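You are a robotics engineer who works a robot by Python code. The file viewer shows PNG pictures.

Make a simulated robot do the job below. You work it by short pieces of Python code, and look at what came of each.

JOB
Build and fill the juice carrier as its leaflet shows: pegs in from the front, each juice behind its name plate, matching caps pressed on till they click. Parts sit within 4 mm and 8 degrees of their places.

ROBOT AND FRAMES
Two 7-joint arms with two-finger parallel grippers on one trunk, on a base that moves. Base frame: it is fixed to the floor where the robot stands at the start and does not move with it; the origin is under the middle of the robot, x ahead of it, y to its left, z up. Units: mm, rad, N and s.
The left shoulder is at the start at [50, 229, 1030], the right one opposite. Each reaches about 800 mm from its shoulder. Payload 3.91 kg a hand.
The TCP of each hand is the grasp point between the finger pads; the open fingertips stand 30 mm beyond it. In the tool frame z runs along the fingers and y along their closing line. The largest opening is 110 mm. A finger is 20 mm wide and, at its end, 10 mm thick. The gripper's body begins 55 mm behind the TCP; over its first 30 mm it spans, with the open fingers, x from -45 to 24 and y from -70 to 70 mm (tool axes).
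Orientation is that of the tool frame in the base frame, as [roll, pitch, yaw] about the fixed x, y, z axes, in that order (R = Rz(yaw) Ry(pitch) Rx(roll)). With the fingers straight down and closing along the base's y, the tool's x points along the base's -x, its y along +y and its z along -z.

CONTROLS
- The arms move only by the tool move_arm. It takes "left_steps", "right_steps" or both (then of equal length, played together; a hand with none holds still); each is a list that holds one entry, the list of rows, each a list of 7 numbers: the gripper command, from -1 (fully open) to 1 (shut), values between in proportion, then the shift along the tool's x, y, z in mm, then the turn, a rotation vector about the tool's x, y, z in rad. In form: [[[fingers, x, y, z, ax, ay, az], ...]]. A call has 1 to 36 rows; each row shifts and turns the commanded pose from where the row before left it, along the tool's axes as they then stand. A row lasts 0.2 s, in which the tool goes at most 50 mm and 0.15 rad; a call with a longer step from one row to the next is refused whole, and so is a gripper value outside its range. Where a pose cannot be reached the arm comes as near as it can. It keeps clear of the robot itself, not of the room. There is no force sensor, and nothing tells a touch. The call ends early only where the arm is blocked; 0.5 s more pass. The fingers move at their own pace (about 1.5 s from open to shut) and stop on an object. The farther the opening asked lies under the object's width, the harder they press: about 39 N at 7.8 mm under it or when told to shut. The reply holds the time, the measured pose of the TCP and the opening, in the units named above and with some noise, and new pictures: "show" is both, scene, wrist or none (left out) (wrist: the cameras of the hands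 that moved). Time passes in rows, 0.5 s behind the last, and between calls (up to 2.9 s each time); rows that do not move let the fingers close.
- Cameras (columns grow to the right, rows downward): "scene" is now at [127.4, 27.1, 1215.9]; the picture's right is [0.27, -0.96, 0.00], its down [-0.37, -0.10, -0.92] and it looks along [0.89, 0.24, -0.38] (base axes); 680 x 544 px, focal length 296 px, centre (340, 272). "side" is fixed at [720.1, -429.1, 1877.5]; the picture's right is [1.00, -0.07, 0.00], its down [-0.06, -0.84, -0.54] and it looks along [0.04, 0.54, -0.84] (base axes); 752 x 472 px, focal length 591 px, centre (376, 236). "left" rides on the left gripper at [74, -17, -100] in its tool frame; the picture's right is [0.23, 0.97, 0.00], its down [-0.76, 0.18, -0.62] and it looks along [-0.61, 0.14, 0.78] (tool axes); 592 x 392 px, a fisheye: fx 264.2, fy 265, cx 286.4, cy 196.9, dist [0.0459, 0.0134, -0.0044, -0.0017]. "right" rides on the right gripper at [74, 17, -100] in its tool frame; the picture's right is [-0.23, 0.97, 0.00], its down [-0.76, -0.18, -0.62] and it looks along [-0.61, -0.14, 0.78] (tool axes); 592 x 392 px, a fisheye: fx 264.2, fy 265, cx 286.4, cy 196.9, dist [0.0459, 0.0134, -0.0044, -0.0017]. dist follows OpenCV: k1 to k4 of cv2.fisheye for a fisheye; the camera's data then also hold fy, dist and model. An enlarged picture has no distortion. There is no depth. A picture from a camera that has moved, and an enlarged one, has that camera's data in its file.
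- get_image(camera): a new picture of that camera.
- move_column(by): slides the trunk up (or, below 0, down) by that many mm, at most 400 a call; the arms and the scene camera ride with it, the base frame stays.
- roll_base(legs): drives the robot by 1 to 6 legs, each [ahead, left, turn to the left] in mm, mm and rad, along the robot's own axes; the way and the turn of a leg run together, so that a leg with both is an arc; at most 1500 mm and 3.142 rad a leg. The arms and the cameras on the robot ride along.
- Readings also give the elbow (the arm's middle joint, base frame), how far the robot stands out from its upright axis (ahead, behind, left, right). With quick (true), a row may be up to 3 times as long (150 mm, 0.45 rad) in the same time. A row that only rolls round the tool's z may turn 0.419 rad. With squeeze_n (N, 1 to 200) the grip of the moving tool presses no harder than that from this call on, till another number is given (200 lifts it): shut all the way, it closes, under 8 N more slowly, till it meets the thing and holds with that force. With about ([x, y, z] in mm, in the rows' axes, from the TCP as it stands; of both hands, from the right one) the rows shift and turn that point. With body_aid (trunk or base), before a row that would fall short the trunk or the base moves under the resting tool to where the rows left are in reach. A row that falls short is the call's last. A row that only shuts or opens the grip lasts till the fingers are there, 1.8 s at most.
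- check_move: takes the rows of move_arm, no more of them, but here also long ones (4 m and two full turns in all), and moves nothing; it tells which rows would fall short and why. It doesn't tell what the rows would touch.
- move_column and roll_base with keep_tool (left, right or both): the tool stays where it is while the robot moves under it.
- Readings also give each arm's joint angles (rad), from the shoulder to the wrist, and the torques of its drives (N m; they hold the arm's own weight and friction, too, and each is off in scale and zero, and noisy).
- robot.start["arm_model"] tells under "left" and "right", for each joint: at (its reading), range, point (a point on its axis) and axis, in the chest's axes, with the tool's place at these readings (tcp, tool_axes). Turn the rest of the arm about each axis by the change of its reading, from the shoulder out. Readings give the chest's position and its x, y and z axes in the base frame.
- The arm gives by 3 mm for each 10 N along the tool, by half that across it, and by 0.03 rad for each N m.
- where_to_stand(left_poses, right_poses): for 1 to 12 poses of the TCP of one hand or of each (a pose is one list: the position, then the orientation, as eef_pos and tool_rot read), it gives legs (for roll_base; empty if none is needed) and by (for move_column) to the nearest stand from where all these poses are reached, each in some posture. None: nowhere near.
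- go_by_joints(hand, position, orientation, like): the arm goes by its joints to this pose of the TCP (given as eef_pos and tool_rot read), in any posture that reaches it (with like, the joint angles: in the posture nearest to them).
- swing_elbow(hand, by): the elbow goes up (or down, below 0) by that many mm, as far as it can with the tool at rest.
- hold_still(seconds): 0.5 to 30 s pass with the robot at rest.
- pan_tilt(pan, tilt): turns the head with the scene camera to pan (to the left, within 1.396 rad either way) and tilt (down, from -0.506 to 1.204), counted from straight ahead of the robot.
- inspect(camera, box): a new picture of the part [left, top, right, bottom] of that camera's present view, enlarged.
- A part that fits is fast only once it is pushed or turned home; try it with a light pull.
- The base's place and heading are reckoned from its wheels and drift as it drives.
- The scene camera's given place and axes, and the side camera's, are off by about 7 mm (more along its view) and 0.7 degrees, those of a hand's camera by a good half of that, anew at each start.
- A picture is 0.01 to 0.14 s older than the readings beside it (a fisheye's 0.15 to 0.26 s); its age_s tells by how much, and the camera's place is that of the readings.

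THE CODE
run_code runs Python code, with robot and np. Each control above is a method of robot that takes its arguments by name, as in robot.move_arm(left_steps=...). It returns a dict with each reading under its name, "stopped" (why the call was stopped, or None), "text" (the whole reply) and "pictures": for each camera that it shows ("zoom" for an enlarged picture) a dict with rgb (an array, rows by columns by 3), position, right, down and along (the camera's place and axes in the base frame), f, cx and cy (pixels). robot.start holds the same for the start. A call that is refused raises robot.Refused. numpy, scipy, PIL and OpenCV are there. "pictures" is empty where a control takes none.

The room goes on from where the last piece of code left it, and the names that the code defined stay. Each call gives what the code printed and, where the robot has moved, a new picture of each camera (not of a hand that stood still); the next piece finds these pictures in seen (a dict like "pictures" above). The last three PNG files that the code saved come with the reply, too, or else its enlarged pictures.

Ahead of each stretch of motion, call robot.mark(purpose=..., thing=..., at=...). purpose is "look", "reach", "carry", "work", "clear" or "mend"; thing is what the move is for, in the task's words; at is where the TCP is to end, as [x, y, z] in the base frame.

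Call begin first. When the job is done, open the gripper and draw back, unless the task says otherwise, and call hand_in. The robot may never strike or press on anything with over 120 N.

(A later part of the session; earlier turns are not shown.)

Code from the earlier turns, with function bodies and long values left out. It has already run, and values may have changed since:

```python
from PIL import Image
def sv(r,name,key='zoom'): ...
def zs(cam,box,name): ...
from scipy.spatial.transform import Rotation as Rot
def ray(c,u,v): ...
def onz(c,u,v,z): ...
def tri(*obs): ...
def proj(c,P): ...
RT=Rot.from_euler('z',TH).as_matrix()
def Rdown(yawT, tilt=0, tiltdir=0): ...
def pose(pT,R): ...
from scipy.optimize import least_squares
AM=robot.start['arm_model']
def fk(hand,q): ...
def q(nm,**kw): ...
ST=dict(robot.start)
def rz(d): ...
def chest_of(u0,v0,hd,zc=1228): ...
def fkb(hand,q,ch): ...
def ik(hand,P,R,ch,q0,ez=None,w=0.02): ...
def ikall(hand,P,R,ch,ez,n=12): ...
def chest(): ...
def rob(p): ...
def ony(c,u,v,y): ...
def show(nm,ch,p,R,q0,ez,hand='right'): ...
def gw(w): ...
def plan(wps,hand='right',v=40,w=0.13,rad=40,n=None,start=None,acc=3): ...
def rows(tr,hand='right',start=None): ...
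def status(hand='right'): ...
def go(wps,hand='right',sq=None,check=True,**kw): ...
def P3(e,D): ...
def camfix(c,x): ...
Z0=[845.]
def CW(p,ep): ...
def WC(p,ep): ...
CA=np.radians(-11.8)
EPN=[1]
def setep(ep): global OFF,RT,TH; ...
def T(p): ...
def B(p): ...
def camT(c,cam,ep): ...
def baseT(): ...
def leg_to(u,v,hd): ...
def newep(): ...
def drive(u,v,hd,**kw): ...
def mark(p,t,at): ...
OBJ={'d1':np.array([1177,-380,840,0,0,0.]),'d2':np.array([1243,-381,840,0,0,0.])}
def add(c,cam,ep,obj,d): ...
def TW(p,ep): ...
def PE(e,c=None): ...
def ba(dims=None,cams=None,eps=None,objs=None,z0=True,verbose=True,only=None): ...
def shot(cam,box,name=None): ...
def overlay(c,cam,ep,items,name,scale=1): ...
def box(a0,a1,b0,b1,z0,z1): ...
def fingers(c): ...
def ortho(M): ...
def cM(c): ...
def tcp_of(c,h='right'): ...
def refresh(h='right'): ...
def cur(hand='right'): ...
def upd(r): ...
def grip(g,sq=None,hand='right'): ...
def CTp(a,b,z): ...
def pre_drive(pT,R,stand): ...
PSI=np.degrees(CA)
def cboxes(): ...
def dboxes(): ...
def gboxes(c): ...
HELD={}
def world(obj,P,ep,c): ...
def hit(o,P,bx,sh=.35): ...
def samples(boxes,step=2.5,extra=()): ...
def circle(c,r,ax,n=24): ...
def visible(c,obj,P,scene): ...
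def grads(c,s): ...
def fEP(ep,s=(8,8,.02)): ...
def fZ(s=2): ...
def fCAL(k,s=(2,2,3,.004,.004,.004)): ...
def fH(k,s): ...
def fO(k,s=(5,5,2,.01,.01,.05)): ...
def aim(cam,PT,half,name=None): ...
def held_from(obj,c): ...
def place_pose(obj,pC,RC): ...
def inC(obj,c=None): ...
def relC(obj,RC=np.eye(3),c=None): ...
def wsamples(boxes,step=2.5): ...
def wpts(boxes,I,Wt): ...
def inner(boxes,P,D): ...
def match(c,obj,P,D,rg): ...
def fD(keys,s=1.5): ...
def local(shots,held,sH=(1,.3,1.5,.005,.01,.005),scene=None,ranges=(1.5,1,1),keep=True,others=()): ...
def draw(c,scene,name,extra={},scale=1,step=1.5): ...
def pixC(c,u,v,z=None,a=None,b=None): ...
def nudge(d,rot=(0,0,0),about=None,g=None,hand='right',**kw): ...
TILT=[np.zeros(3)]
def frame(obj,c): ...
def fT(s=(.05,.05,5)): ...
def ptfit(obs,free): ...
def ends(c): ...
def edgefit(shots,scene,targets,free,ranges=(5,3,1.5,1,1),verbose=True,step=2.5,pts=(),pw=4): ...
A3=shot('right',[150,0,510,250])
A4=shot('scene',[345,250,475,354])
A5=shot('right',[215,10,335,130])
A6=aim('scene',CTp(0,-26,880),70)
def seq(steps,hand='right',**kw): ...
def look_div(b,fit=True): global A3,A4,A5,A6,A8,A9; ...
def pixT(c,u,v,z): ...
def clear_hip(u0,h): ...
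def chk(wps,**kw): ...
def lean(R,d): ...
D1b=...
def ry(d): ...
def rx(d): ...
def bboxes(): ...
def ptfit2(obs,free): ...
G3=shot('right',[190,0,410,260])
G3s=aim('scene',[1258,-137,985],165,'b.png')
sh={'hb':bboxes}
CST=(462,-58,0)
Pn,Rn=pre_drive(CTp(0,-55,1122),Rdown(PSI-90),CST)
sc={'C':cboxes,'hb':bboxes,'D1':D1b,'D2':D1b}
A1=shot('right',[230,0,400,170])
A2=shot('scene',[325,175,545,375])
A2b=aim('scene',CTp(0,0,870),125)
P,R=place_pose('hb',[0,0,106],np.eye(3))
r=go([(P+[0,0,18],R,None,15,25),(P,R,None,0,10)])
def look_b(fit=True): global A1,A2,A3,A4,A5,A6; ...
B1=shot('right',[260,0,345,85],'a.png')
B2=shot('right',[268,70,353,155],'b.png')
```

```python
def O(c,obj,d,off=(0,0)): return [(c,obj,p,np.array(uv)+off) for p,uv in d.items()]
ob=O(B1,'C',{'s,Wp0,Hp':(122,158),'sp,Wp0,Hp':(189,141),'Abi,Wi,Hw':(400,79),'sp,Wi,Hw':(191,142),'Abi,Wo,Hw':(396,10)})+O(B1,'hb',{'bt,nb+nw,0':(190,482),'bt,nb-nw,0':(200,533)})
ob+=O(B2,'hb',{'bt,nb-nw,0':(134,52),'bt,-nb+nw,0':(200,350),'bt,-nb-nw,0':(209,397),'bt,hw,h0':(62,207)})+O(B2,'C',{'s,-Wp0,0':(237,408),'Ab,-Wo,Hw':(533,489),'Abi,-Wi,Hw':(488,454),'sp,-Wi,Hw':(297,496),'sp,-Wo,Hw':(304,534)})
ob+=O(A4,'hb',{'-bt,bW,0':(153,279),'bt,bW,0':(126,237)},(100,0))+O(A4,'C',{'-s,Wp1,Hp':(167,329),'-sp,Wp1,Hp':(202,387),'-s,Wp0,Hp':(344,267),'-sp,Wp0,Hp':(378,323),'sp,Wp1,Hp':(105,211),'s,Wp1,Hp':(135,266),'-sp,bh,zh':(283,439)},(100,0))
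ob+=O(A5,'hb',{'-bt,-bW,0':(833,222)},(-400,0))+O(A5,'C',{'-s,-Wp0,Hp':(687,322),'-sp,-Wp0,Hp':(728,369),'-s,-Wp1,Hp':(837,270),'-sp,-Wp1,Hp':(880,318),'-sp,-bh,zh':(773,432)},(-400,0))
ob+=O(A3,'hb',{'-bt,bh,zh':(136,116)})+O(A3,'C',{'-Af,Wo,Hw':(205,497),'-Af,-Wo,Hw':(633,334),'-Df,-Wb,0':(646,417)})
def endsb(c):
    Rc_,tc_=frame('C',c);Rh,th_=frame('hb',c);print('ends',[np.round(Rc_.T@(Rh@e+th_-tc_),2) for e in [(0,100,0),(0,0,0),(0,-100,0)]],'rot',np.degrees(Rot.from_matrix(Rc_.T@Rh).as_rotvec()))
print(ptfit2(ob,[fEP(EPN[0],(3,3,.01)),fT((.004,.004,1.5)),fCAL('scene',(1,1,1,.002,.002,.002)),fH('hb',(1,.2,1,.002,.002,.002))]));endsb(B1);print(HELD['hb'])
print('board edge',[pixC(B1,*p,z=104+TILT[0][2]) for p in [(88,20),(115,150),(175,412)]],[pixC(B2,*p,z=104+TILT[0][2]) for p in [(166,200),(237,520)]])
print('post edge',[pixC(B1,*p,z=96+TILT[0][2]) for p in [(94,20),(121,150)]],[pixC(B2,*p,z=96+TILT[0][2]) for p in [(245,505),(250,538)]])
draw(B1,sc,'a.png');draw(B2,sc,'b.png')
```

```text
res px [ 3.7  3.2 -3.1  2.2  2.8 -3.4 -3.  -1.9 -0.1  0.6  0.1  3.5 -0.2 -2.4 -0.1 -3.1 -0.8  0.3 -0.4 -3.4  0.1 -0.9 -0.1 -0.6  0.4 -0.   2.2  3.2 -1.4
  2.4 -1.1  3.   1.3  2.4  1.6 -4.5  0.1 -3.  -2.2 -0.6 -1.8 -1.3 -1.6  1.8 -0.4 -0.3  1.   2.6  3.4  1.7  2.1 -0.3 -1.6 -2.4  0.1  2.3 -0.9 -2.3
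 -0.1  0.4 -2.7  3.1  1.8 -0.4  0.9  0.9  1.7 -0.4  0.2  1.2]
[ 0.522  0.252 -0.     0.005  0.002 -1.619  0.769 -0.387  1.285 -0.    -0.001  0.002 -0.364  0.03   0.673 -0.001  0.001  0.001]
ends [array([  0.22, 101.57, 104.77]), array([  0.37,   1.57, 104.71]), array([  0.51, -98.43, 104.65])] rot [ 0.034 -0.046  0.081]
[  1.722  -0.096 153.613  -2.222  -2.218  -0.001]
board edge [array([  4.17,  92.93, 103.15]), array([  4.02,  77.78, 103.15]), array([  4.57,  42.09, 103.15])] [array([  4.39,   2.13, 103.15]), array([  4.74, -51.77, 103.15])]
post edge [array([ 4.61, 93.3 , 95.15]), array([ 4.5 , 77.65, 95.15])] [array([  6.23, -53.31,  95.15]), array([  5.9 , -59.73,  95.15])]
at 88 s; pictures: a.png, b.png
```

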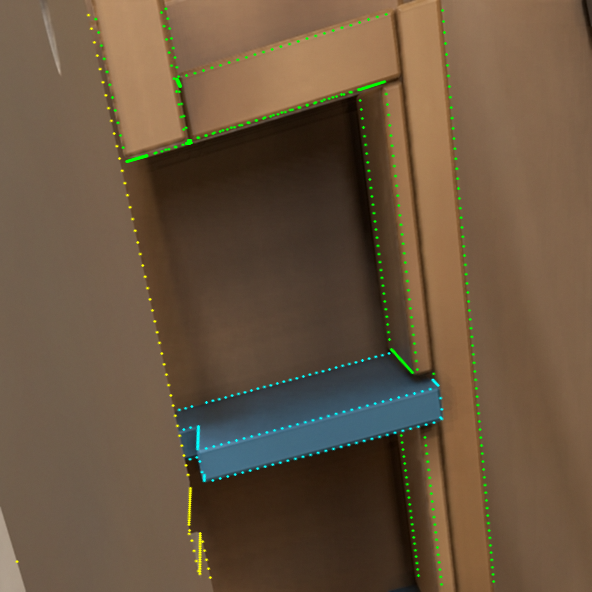

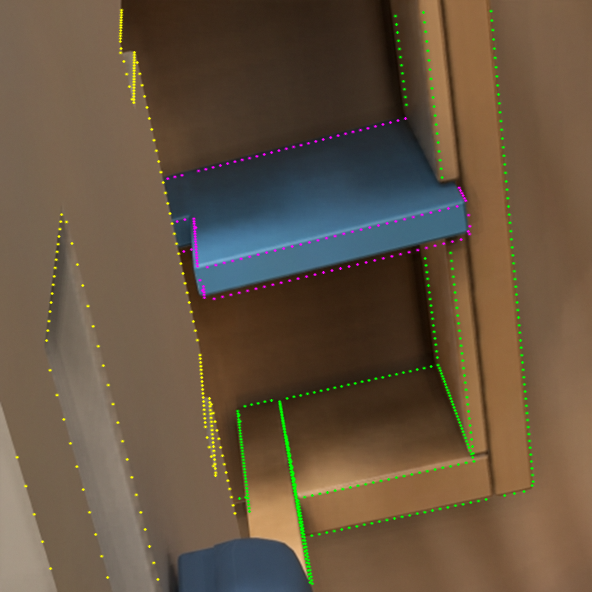

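```python
r=seq([((-.4,-1.5,-4),(0,0,-.08),None),((0,0,-11),(0,0,0),None)],v=3)
def look_b2():
    global A1,A2,A3,A4,A5,B1,B2
    B1=shot('right',[255,0,350,95],'a.png');B2=shot('right',[268,70,363,165]);A3=aim('scene',CTp(0,0,885),125,'b.png');A4=aim('scene',CTp(0,88,920),32);A5=aim('scene',CTp(0,-88,920),32)
    Image.fromarray(np.concatenate([A4['rgb'][:,100:600],A5['rgb'][:,100:600]],1)).save('c.png')
    d=edgefit([A3,A4,A5,B1,B2],sc,['C','hb','D1','D2'],[fEP(EPN[0],(3,3,.01)),fT((.004,.004,1.5)),fCAL('scene',(1,1,1,.002,.002,.002)),fH('hb',(.1,.1,.1,.001,.001,.001))],ranges=(3,2,1,1),verbose=False);print(d);endsb(B1)
look_b2()
```

```text
right t 89.8 TCP [ 800.9 -417.7 1072.5] z-axis [ 0.002 -0.001 -1.   ] x-axis [ 0.207  0.978 -0.   ] w 7.7 
  q [1.923, 1.473, -1.868, 2.19, -1.515, 1.593, -0.648] elbow [ 561.2 -598.  1254.2] chest z 1242.2 
  tq [4.25, -3.63, 5.15, 0.75, 0.12, -0.04, -0.15] stopped None
  rows 8 miss [-1.7 -0.9 -0.2] rot [-0.28 -0.   -0.04]
[-0.613 -1.395 -0.    -0.003  0.004  1.149  0.016 -0.277 -0.617 -0.001  0.002 -0.002 -0.023  0.004  0.044  0.    -0.     0.   ]
ends [array([-0.57, 98.87, 88.25]), array([-0.6 , -1.13, 88.35]), array([  -0.63, -101.13,   88.45])] rot [-0.058 -0.316 -0.016]
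at 90 s; pictures: scene, right, side, a.png, b.png, c.png
```

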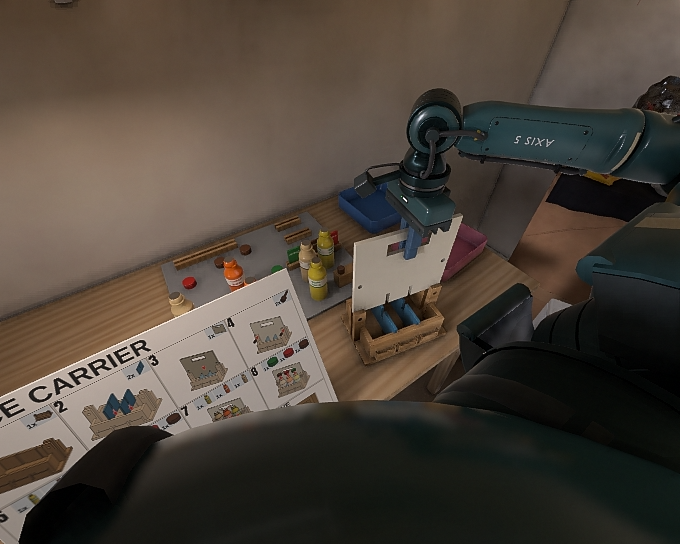

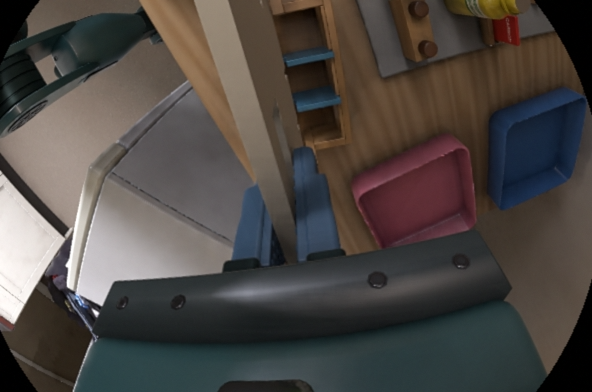

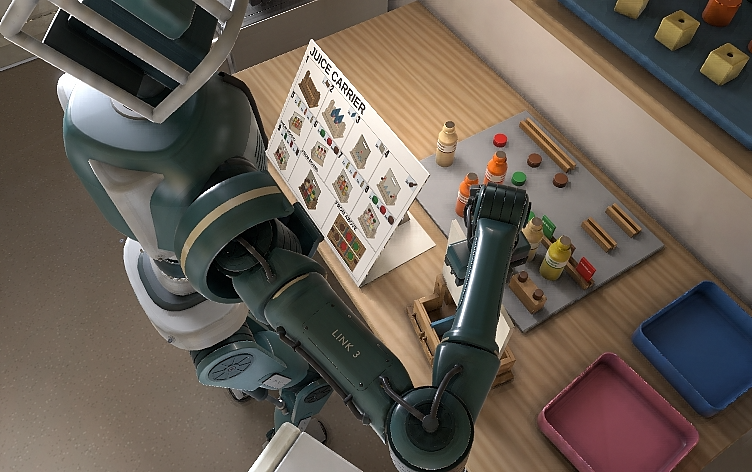

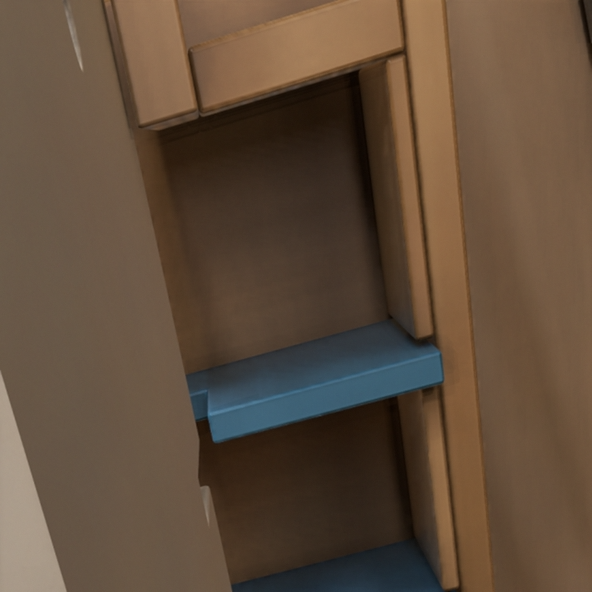

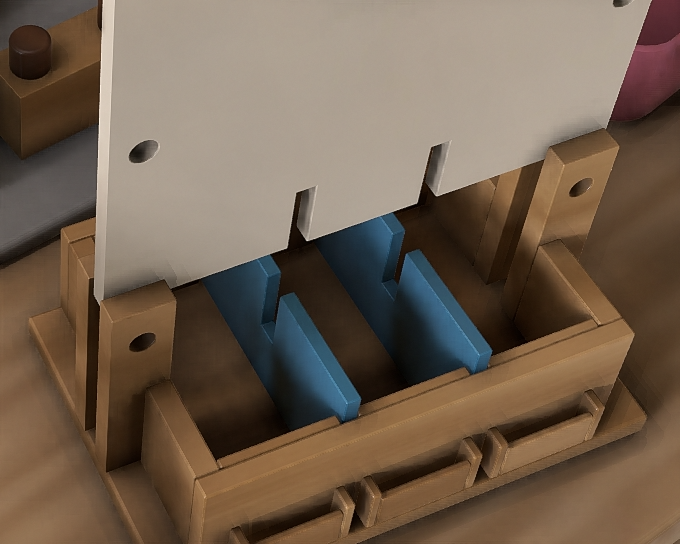

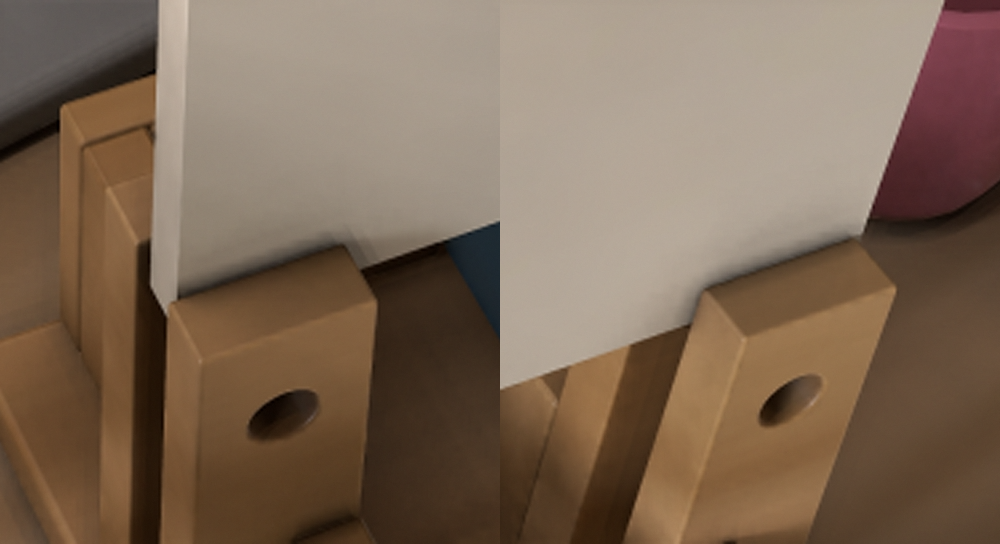

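```python
r=seq([((.5,1.1,-12),(0,.2,0),None),((0,0,-41),(0,0,0),None)],v=9)
look_b2()
A6=aim('scene',CTp(0,0,875),45,'b.png')
```

```text
right t 91.6 TCP [ 800.7 -415.4 1021.1] z-axis [ 0.003 -0.003 -1.   ] x-axis [ 0.207  0.978 -0.002] w 7.7 
  q [1.803, 1.464, -1.93, 2.189, -1.632, 1.449, -0.635] elbow [ 566.  -595.6 1247.4] chest z 1242.3 
  tq [4.31, -2.76, 4.8, 2.05, 0.25, 0.12, -0.2] stopped None
  rows 8 miss [-2.1  0.3  1.6] rot [-0.15 -0.29 -0.02]
[-1.079 -0.432 -0.     0.002  0.001  0.239  0.969 -0.103 -0.529 -0.001 -0.     0.001  0.12   0.053  0.03  -0.    -0.001 -0.   ]
ends [array([-0.36, 99.86, 36.15]), array([-0.44, -0.14, 36.66]), array([  -0.52, -100.14,   37.17])] rot [-0.292 -0.512 -0.043]
at 92 s; pictures: scene, right, side, a.png, c.png, b.png
```

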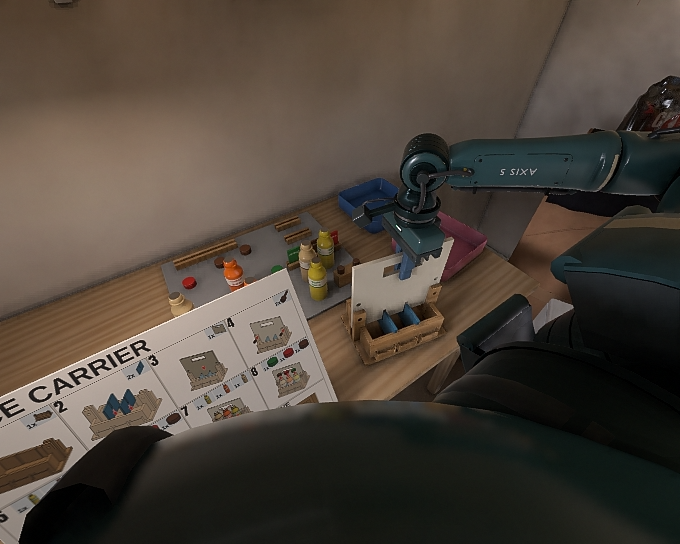

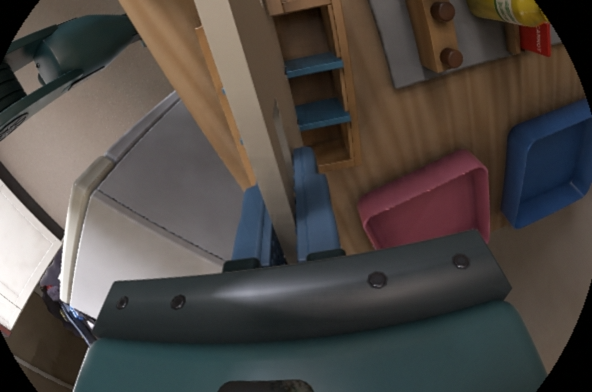

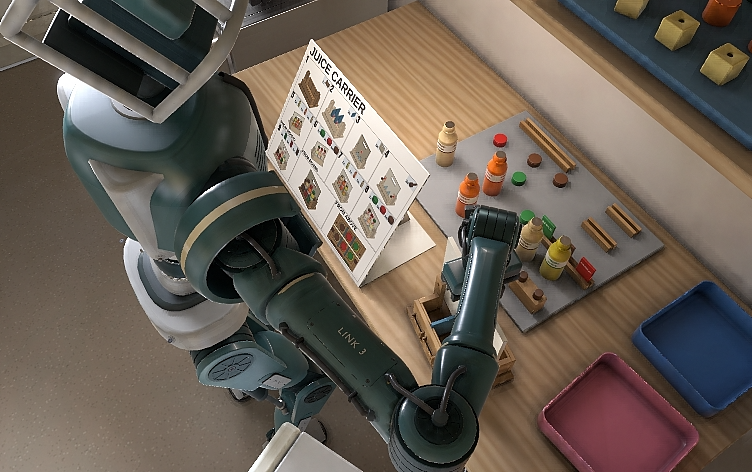

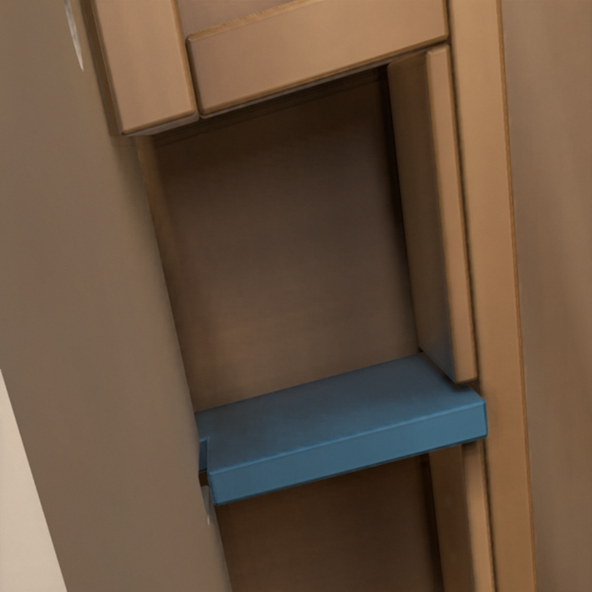

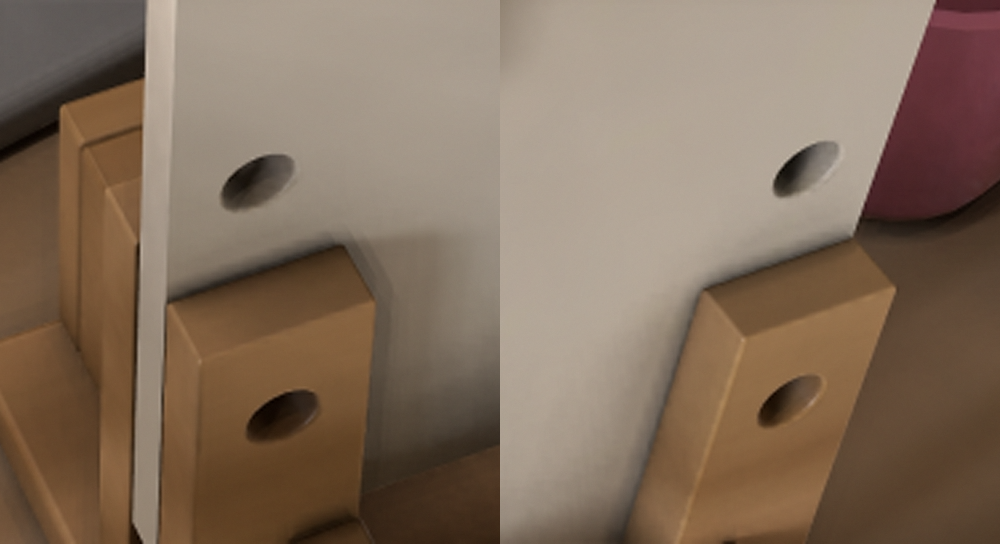

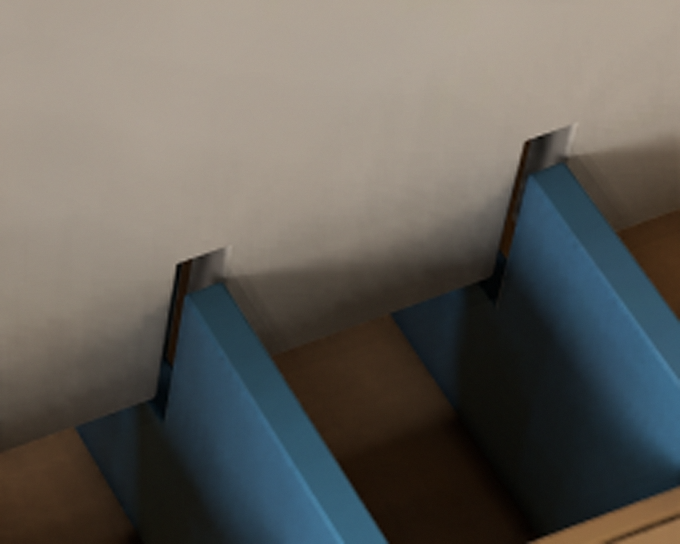

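```python
r=seq([((.4,-.4,-3),(.15,.1,0),None),((0,0,-11),(0,0,0),None)],v=3)
look_b2();A6=aim('scene',CTp(0,0,875),45,'b.png')
```

```text
right t 93.2 TCP [ 803.8 -416.9 1005.9] z-axis [-0.001 -0.    -1.   ] x-axis [ 0.206  0.979 -0.   ] w 7.7 
  q [1.77, 1.459, -1.946, 2.178, -1.655, 1.412, -0.637] elbow [ 567.1 -595.8 1246.6] chest z 1242.3 
  tq [4.11, -2.62, 5.02, 2.08, 0.31, 0.1, -0.21] stopped None
  rows 7 miss [ 1.7 -0.9 -1.2] rot [-0.01  0.22  0.03]
[ 1.395  0.373  0.002 -0.001 -0.001 -0.825 -0.073  0.049  0.949  0.    -0.001 -0.002  0.058  0.001 -0.009  0.    -0.     0.   ]
ends [array([-0.18, 99.2 , 22.02]), array([-0.39, -0.8 , 22.27]), array([  -0.61, -100.8 ,   22.51])] rot [-0.142 -0.146 -0.123]
at 93 s; pictures: scene, right, side, a.png, c.png, b.png
```

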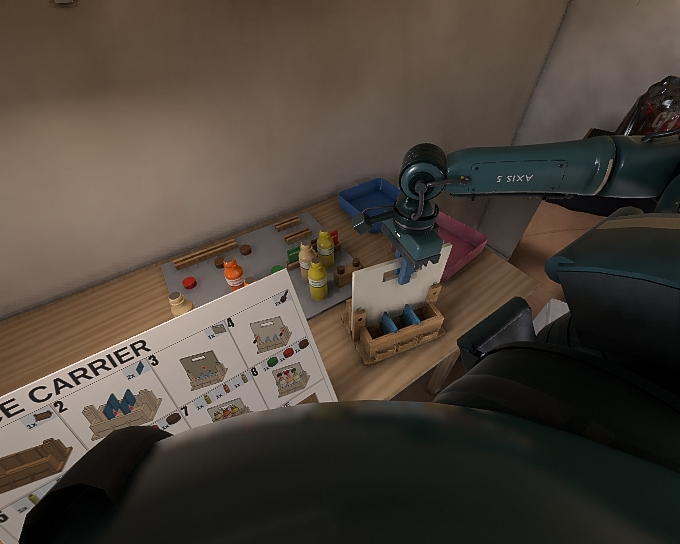

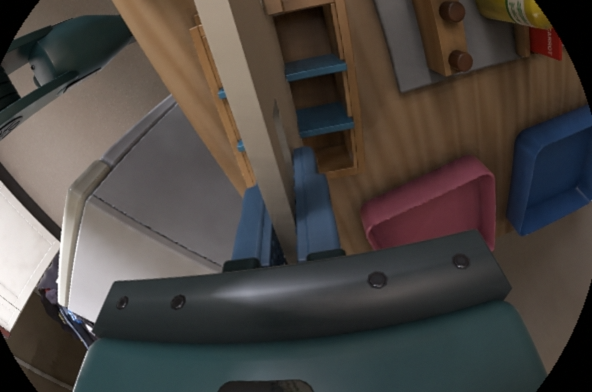

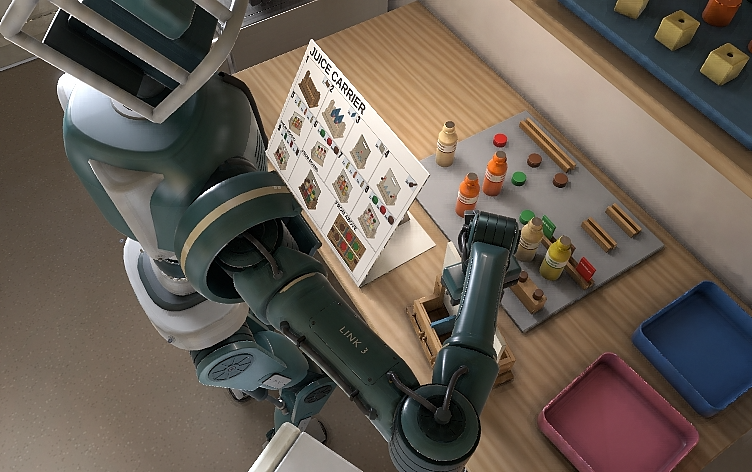

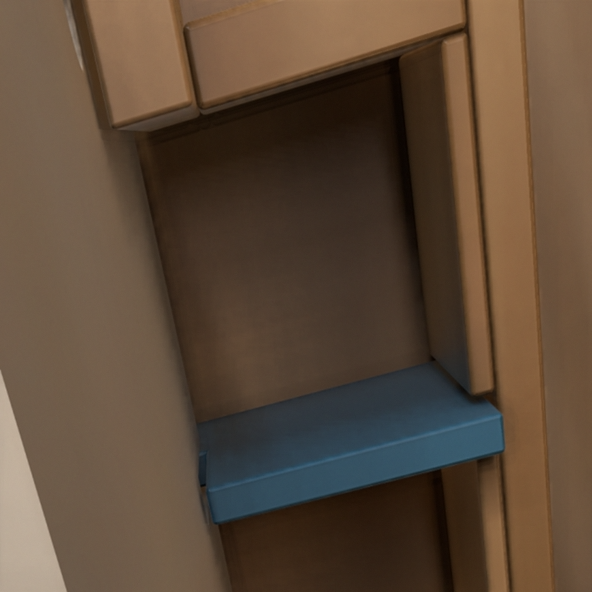

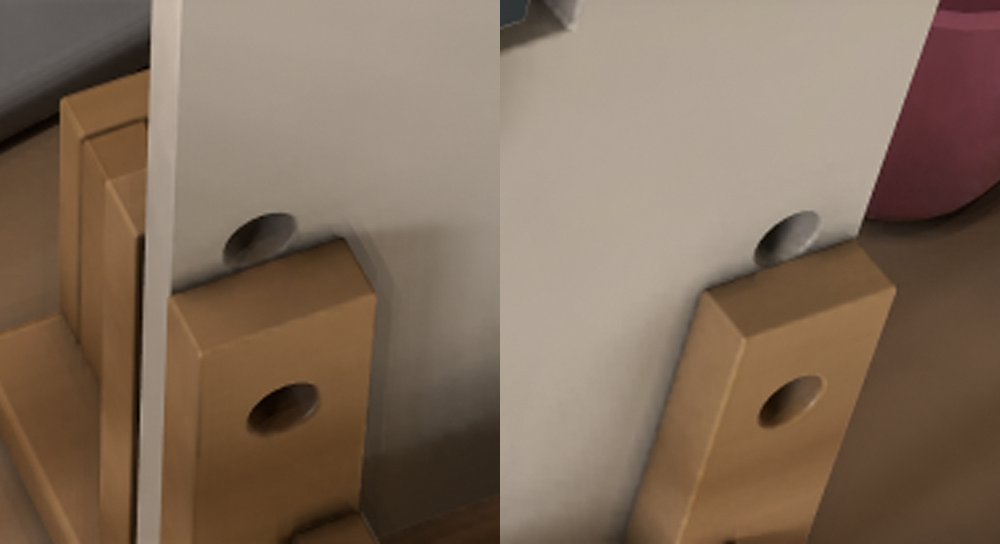

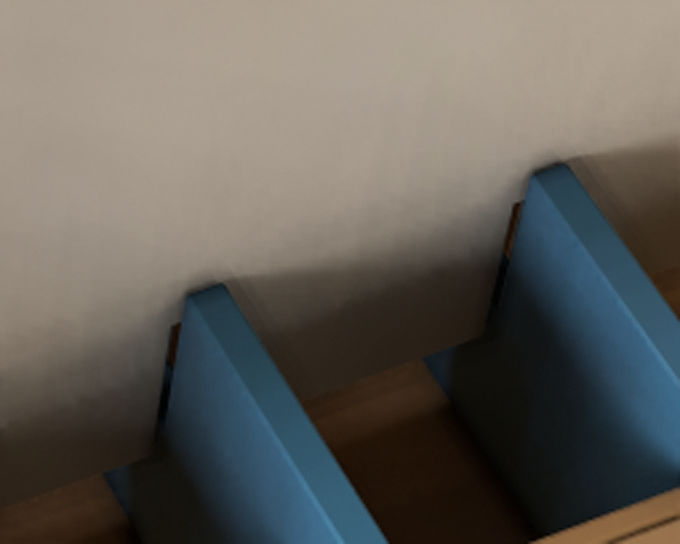

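```python
mark('work','handle board: press home',CTp(0,0,984))
r=seq([((.2,.7,-18),(0,0,0),None),((0,0,-8.5),(0,0,0),None)],v=5)
look_b2()
```

```text
right t 95.0 TCP [ 802.7 -414.7  984.4] z-axis [-0.002  0.    -1.   ] x-axis [ 0.208  0.978 -0.   ] w 7.7 
  q [1.714, 1.44, -1.97, 2.159, -1.698, 1.347, -0.63] elbow [ 570.8 -598.2 1241.9] chest z 1243.6 
  tq [1.05, -1.89, 2.99, 2.71, 0.31, -0.72, -0.03] stopped None
  rows 8 miss [-0.   1.3  5.1] rot [0.01 0.   0.01]
[-0.026  0.492 -0.002 -0.002  0.001 -0.049 -1.102 -0.007 -0.598 -0.     0.    -0.    -0.071 -0.069 -0.008  0.     0.     0.   ]
ends [array([ -0.54, 100.56,   0.97]), array([-0.56,  0.56,  0.91]), array([ -0.59, -99.44,   0.84])] rot [ 0.04  -0.206 -0.014]
at 95 s; pictures: scene, right, side, a.png, b.png, c.png
```

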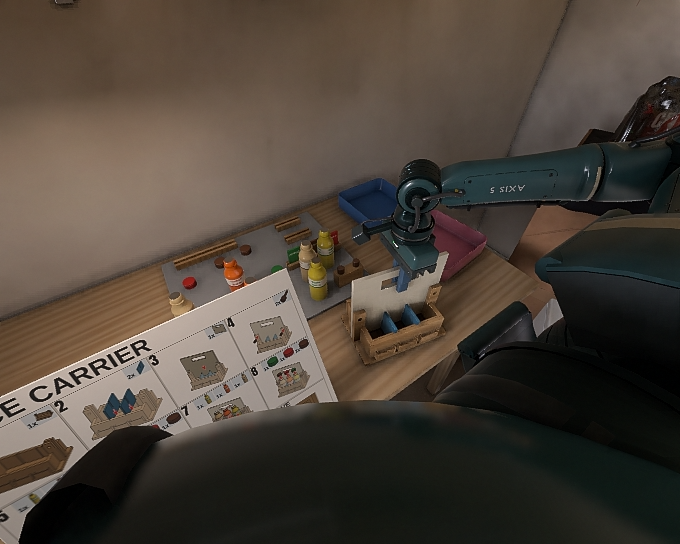

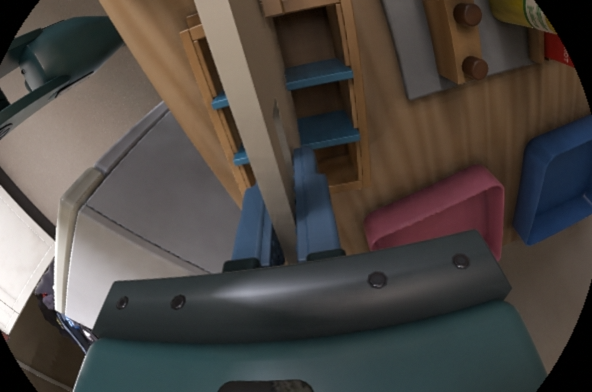

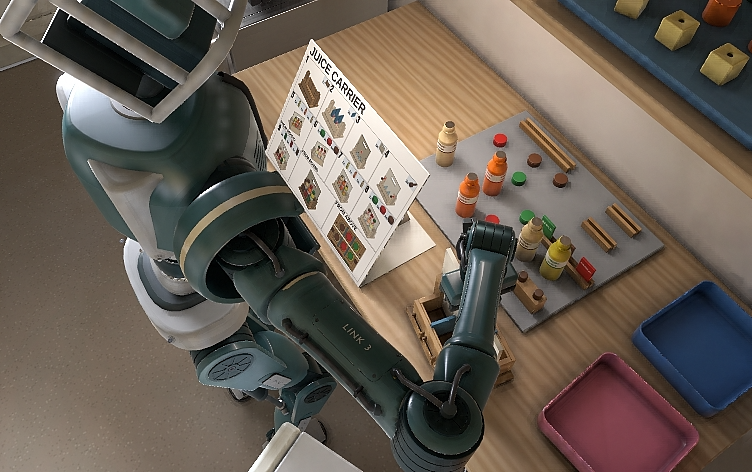

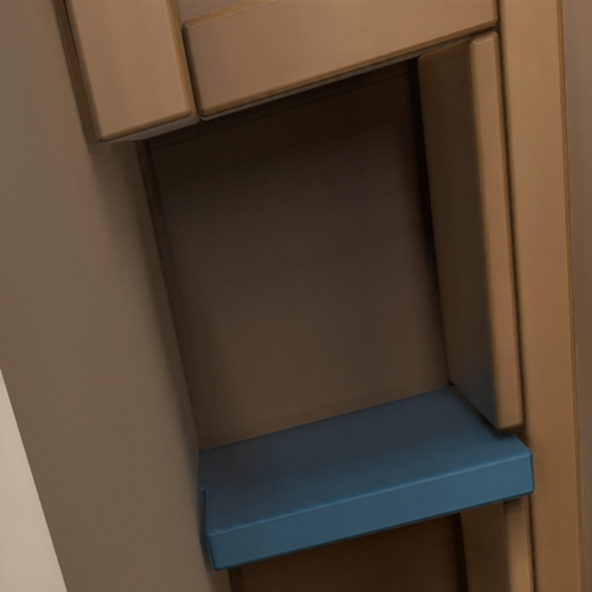

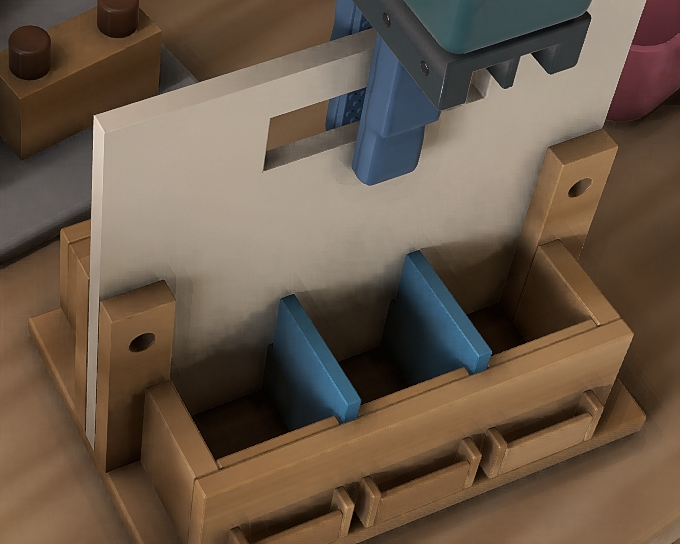

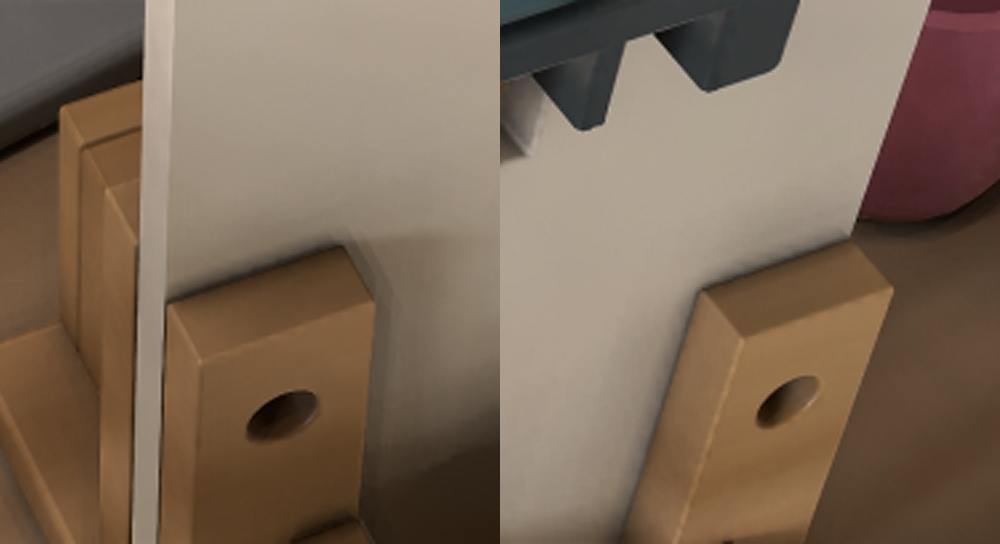

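```python
OBJ['BD']=np.r_[CTp(-.3,0,Z0[0]),0,0,CA];TILT[0]=np.zeros(3)
PS=aim('scene',[967,-414,875],55,'a.png');PH=shot('right',[425,0,525,100],'b.png')
def Rtilt(psi,alpha,toward_cam):
    """fingers down with roll psi, then leaning alpha toward (+1) or away from (-1) the camera's side"""
    return Rdown(psi,alpha,psi+(180 if toward_cam>0 else 0))
cP=chest_of(400,-62,0,1243);q0=np.array(ST['right_joint angles'])
for bear in (45,60,75):
    R=Rtilt(bear-360,30,-1);qq=q0.copy();qq[6]=2.3
    q1=show(f'pickR {bear}',cP,np.array([967,-436,887])-20*(RT.T@R[:,2]),R,qq,1240)
Ri=Rtilt(PSI-180,30,1);Ri=Rdown(PSI-180,60,PSI);print(RT.T@Ri)
for nm,b,a in [('hoverR',-88,-75),('inR',-88,-24),('hoverL',88,-75),('inL',88,-24)]:
    qq=q0.copy();qq[6]=1
    for ez in (1240,1120): show(nm,cP,CTp(a,b,908)-20*(RT.T@Ri[:,2]),Ri,qq,ez)
```

```text
pickR 45       [ 1.623  0.935 -2.305  1.214 -0.694  0.578  2.102] err 0.0 elbow [ 646.4 -531.7 1239.9] sh [ 450. -291. 1243.]
pickR 60       [ 1.624  0.839 -2.403  1.04  -0.393  0.765  1.655] err 0.0 elbow [ 667.6 -512.7 1239.8] sh [ 450. -291. 1243.]
pickR 75       [ 1.603  0.699 -2.566  0.822 -0.131  0.99   1.295] err 0.0 elbow [ 694.7 -482.2 1234. ] sh [ 450. -291. 1243.]
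[[ 0.489 -0.204  0.848]
 [-0.102 -0.979 -0.177]
 [ 0.866  0.    -0.5  ]]
hoverR         [ 2.081  2.566 -2.566  2.295 -2.632  0.431  0.375] err 30.6 elbow [ 236.5 -469.  1104.2] sh [ 450. -291. 1243.]
hoverR         [ 2.081  2.566 -2.566  2.295 -2.632  0.432  0.375] err 30.6 elbow [ 236.6 -469.  1104.2] sh [ 450. -291. 1243.]
inR            [ 2.016  2.194 -2.566  2.219 -2.862  0.436  0.906] err 42.0 elbow [ 301.9 -549.1 1153.8] sh [ 450. -291. 1243.]
inR            [ 2.016  2.194 -2.566  2.22  -2.862  0.436  0.905] err 42.0 elbow [ 301.8 -549.  1153.7] sh [ 450. -291. 1243.]
hoverL         [ 1.523  0.457 -2.566  2.382 -2.862  1.877  2.61 ] err 48.5 elbow [ 731.9 -418.  1212.7] sh [ 450. -291. 1243.]
hoverL         [ 1.523  0.457 -2.566  2.382 -2.862  1.878  2.61 ] err 48.5 elbow [ 731.9 -418.  1212.6] sh [ 450. -291. 1243.]
inL            [ 1.63   0.544 -2.566  2.284 -2.862  1.654  2.494] err 46.9 elbow [ 721.5 -442.1 1242.3] sh [ 450. -291. 1243.]
inL            [ 1.63   0.544 -2.566  2.284 -2.862  1.654  2.495] err 46.9 elbow [ 721.5 -442.  1242.3] sh [ 450. -291. 1243.]
at 95 s; pictures: a.png, b.png
```

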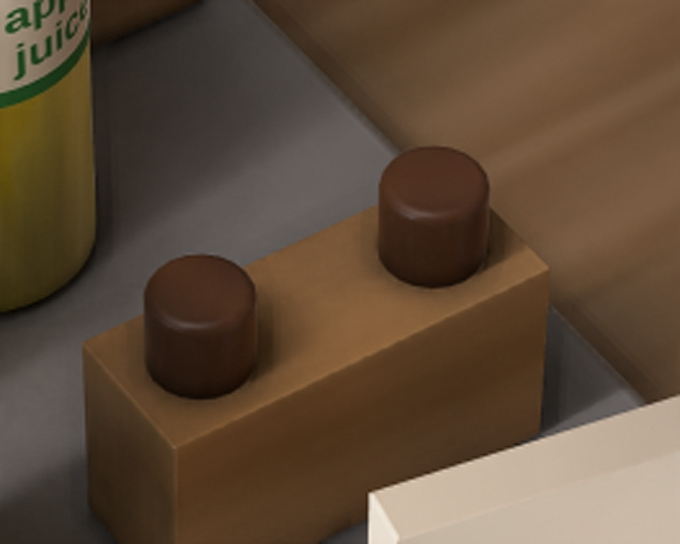

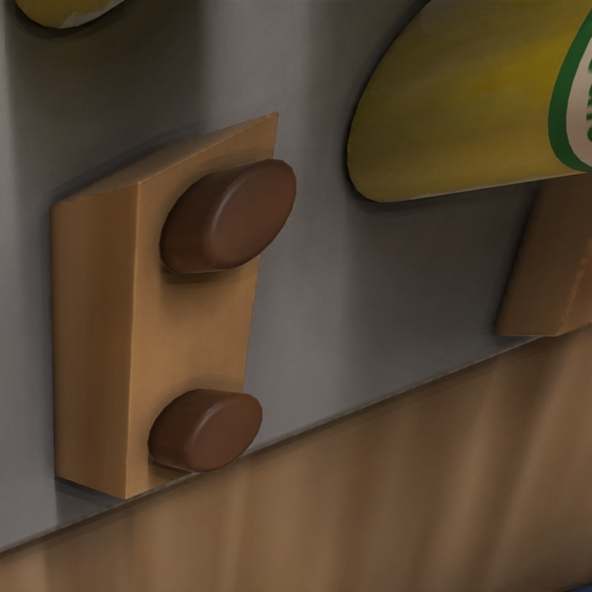

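```python
def ikswivel(P,R,ch,hand='right',n=36):
    """analytic-ish: all postures by elbow swivel; returns list of (q, elbow T, margin)"""
    out=[];lo,hi=np.array(AM[hand]['range']).T
    W=P-190*R[:,2];S=ch[0]+ch[1]@AM[hand]['point'][1];d=np.linalg.norm(W-S)
    if d>608 or d<235: return out
    e=(W-S)/d;x=(310.6**2-300.6**2+d*d)/(2*d);r=np.sqrt(max(310.6**2-x*x,0))
    dn=np.array([0,0,-1.]);dn=dn-e*(dn@e);dn/=np.linalg.norm(dn);side=np.cross(e,dn)*(-1 if hand=='right' else 1)
    return S,W,e,x,r,dn,side
def ikE(P,R,ch,sw,q0,hand='right'):
    g=ikswivel(P,R,ch,hand)
    if not g: return None
    S,W,e,x,r,dn,side=g;E=S+e*x+r*(np.cos(sw)*dn+np.sin(sw)*side)
    def f(q_):
        p,Rr,pts=fkb(hand,q_,ch);return np.r_[p-P,200*Rot.from_matrix(Rr@R.T).as_rotvec(),.3*(pts[3]-E)]
    s=least_squares(f,q0,method='lm',max_nfev=200);lo,hi=np.array(AM[hand]['range']).T
    return s.x,E,float(np.minimum(s.x-lo,hi-s.x).min()),float(np.linalg.norm(s.fun[:6]))
g=ikswivel(B([800,-400,1000]),Rdown(0),cP);print('side dir',RT.T@g[6])
for (u0,v0,h,zs) in [(400,-62,0,1243),(340,-62,0,1190),(340,-20,-15,1190)]:
  ch=chest_of(u0,v0,h,zs)
  for beta in (30,45):
    Ri=Rdown(PSI-180,90-beta,PSI);print((u0,v0,h,zs),beta)
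    for nm,b,a in [('hoverR',-88,-70),('hoverL',88,-70)]:
        P=B(CTp(a,b,908))-20*Ri[:,2]
        for sw in (30,60,90,120):
            qq=np.array([.3,.8,-.5,2,-1,.7,.8]) if sw<80 else np.array([1.3,1.3,-1.6,2,-1.8,.7,.8]);o=ikE(P,Ri,ch,np.radians(sw)*(1 if (RT.T@g[6])[1]<0 else -1),qq)
            if o: print('   ',nm,sw,np.round(o[0],2),'elbow',T(o[1]),'margin',round(o[2],2),'err',round(o[3],1))
```

```text
side dir [-0.297 -0.955  0.   ]
(400, -62, 0, 1243) 30
    hoverR 30 [-0.59 -0.07  0.69  2.28 -2.37  0.79 -0.52] elbow [ 291.1 -281.8  976.3] margin 0.24 err 0.0
    hoverR 60 [-0.85  0.32  0.49  2.28 -2.7   0.5   0.14] elbow [ 243.3 -397.2 1036.9] margin 0.16 err 0.0
    hoverR 90 [ 2.07  2.4  -2.78  2.28 -3.45  0.47  1.21] elbow [ 263.5 -506.7 1119.8] margin -0.59 err 0.0
    hoverR 120 [ 1.77  1.96 -2.76  2.28 -3.88  0.73  1.96] elbow [ 346.5 -581.  1202.6] margin -1.02 err 0.0
    hoverL 30 [-0.55  0.54 -0.34  2.39 -3.75  1.    1.04] elbow [ 325.5 -444.6 1003.4] margin -0.89 err 0.0
    hoverL 60 [-0.2   0.95 -0.8   2.39 -3.76  1.29  1.48] elbow [ 425.4 -534.5 1051.8] margin -0.9 err 0.0
    hoverL 90 [ 0.7   1.09 -1.8   2.39 -3.64  1.55  1.91] elbow [ 550.  -557.  1117.8] margin -0.78 err 0.0
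    hoverL 120 [ 1.38  0.8  -2.57  2.39 -3.43  1.74  2.36] elbow [ 666.  -506.2 1183.8] margin -0.57 err 0.0
(400, -62, 0, 1243) 45
    hoverR 30 [-0.52  0.09  0.66  2.33 -2.58  1.16 -0.21] elbow [ 311.4 -332.5  968.1] margin 0.18 err 0.0
    hoverR 60 [-0.79  0.49  0.52  2.33 -2.64  0.91  0.27] elbow [ 271.  -445.7 1041.7] margin 0.18 err 0.0
    hoverR 90 [ 2.05  2.23 -2.65  2.33 -2.88  0.72  0.9 ] elbow [ 296.1 -541.3 1142.3] margin -0.09 err 0.0
    hoverR 120 [ 1.39  1.84 -2.27  2.33 -3.29  0.69  1.66] elbow [ 380.  -593.6 1242.9] margin -0.42 err 0.0
    hoverL 30 [-0.41  0.5  -0.26  2.45 -3.34  1.3   0.77] elbow [ 358.5 -435.7  983.9] margin -0.48 err 0.0
    hoverL 60 [-0.12  0.94 -0.66  2.45 -3.29  1.39  1.27] elbow [ 441.8 -534.2 1049.9] margin -0.43 err 0.0
    hoverL 90 [ 0.79  1.15 -1.66  2.45 -3.21  1.45  1.77] elbow [ 550.5 -566.3 1140.2] margin -0.35 err 0.0
    hoverL 120 [ 1.59  0.88 -2.57  2.45 -3.11  1.45  2.28] elbow [ 655.5 -523.5 1230.4] margin -0.25 err 0.0
(340, -62, 0, 1190) 30
    hoverR 30 [-0.47  0.19  0.57  2.32 -2.62  0.93 -0.09] elbow [ 269.1 -360.7  912.5] margin 0.19 err 0.0
    hoverR 60 [-0.71  0.61  0.45  2.32 -2.85  0.73  0.52] elbow [ 239.9 -474.7  989.5] margin 0.02 err 0.0
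    hoverR 90 [ 2.13  2.1  -2.7   2.32 -3.24  0.68  1.28] elbow [ 272.3 -562.2 1094.6] margin -0.38 err 0.0
    hoverR 120 [ 1.08  1.74 -1.92  2.32 -3.57  0.81  1.98] elbow [ 357.7 -599.8 1199.7] margin -0.71 err 0.0
    hoverL 30 [-0.27  0.5  -0.31  2.41 -3.49  1.2   0.82] elbow [ 336.3 -434.3  919.7] margin -0.63 err 0.0
    hoverL 60 [ 0.05  0.92 -0.73  2.41 -3.46  1.36  1.31] elbow [ 414.3 -530.   993.1] margin -0.6 err 0.0
    hoverL 90 [ 0.92  1.11 -1.69  2.41 -3.36  1.49  1.79] elbow [ 512.8 -559.4 1093.3] margin -0.49 err 0.0
    hoverL 120 [ 1.66  0.84 -2.53  2.41 -3.2   1.56  2.28] elbow [ 605.4 -514.8 1193.4] margin -0.34 err 0.0
(340, -62, 0, 1190) 45
    hoverR 30 [-0.33  0.34  0.55  2.33 -2.63  1.35  0.04] elbow [ 312.9 -404.5  911.4] margin 0.19 err 0.0
    hoverR 60 [-0.6   0.76  0.47  2.33 -2.59  1.1   0.49] elbow [ 281.3 -510.2  998.7] margin 0.19 err 0.0
    hoverR 90 [ 2.12  1.97 -2.55  2.33 -2.69  0.86  1.01] elbow [ 305.  -580.9 1118. ] margin 0.02 err 0.0
    hoverR 120 [ 0.43  1.78 -1.13  2.33 -2.98  0.71  1.67] elbow [ 377.7 -597.7 1237.3] margin -0.12 err 0.0
    hoverL 30 [-0.08  0.48 -0.26  2.41 -3.17  1.54  0.68] elbow [ 388.  -429.9  912.2] margin -0.3 err 0.0
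    hoverL 60 [ 0.2   0.92 -0.65  2.41 -3.02  1.52  1.17] elbow [ 444.8 -529.5  998.8] margin -0.15 err 0.0
    hoverL 90 [ 1.06  1.14 -1.62  2.41 -2.89  1.42  1.66] elbow [ 518.8 -564.1 1117. ] margin -0.03 err 0.0
    hoverL 120 [ 1.87  0.89 -2.53  2.41 -2.83  1.28  2.15] elbow [ 590.  -524.3 1235.2] margin 0.03 err 0.0
(340, -20, -15, 1190) 30
    hoverR 30 [-0.17  0.41  0.25  2.11 -2.62  0.94 -0.05] elbow [ 267.4 -371.   908.9] margin 0.25 err 0.0
    hoverR 60 [-0.24  0.86  0.01  2.11 -2.75  0.73  0.51] elbow [ 239.9 -472.8  988.3] margin 0.11 err 0.0
    hoverR 90 [-0.05  1.3  -0.44  2.11 -3.08  0.62  1.25] elbow [ 265.8 -543.6 1096.7] margin -0.22 err 0.0
    hoverR 120 [ 1.94  1.31 -2.66  2.11 -3.45  0.68  2.02] elbow [ 338.3 -564.2 1205.2] margin -0.59 err 0.0
    hoverL 30 [ 0.01  0.46 -0.45  2.23 -3.29  1.12  0.65] elbow [ 314.5 -385.9  909.1] margin -0.43 err 0.0
    hoverL 60 [ 0.37  0.83 -0.93  2.23 -3.29  1.19  1.17] elbow [ 362.2 -487.7  987.9] margin -0.42 err 0.0
    hoverL 90 [ 1.09  0.94 -1.74  2.23 -3.24  1.25  1.67] elbow [ 436.  -530.  1095.6] margin -0.38 err 0.0
    hoverL 120 [ 1.69  0.7  -2.43  2.23 -3.18  1.28  2.17] elbow [ 516.2 -501.6 1203.3] margin -0.31 err 0.0
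(340, -20, -15, 1190) 45
    hoverR 30 [-0.    0.49  0.19  2.09 -2.61  1.32  0.04] elbow [ 309.7 -402.7  917.9] margin 0.25 err 0.0
    hoverR 60 [-0.03  0.93 -0.07  2.09 -2.51  1.07  0.45] elbow [ 278.2 -497.  1003.2] margin 0.35 err 0.0
    hoverR 90 [ 0.38  1.35 -0.74  2.09 -2.53  0.79  0.92] elbow [ 294.5 -554.7 1119.8] margin 0.33 err 0.0
    hoverR 120 [ 2.16  1.23 -2.75  2.09 -2.79  0.57  1.56] elbow [ 354.2 -560.2 1236.3] margin -0.19 err 0.0
    hoverL 30 [ 0.19  0.43 -0.44  2.21 -3.04  1.47  0.55] elbow [ 365.5 -390.3  913.2] margin -0.17 err 0.0
    hoverL 60 [ 0.53  0.8  -0.9   2.21 -2.88  1.38  1.02] elbow [ 396.8 -490.5 1000.2] margin -0.02 err 0.0
    hoverL 90 [ 1.22  0.93 -1.68  2.21 -2.78  1.23  1.49] elbow [ 449.6 -531.4 1119. ] margin 0.08 err 0.0
    hoverL 120 [ 1.83  0.72 -2.39  2.21 -2.76  1.06  1.98] elbow [ 509.7 -502.3 1237.8] margin 0.1 err 0.0
at 95 s; pictures: none, as the robot has not moved
```

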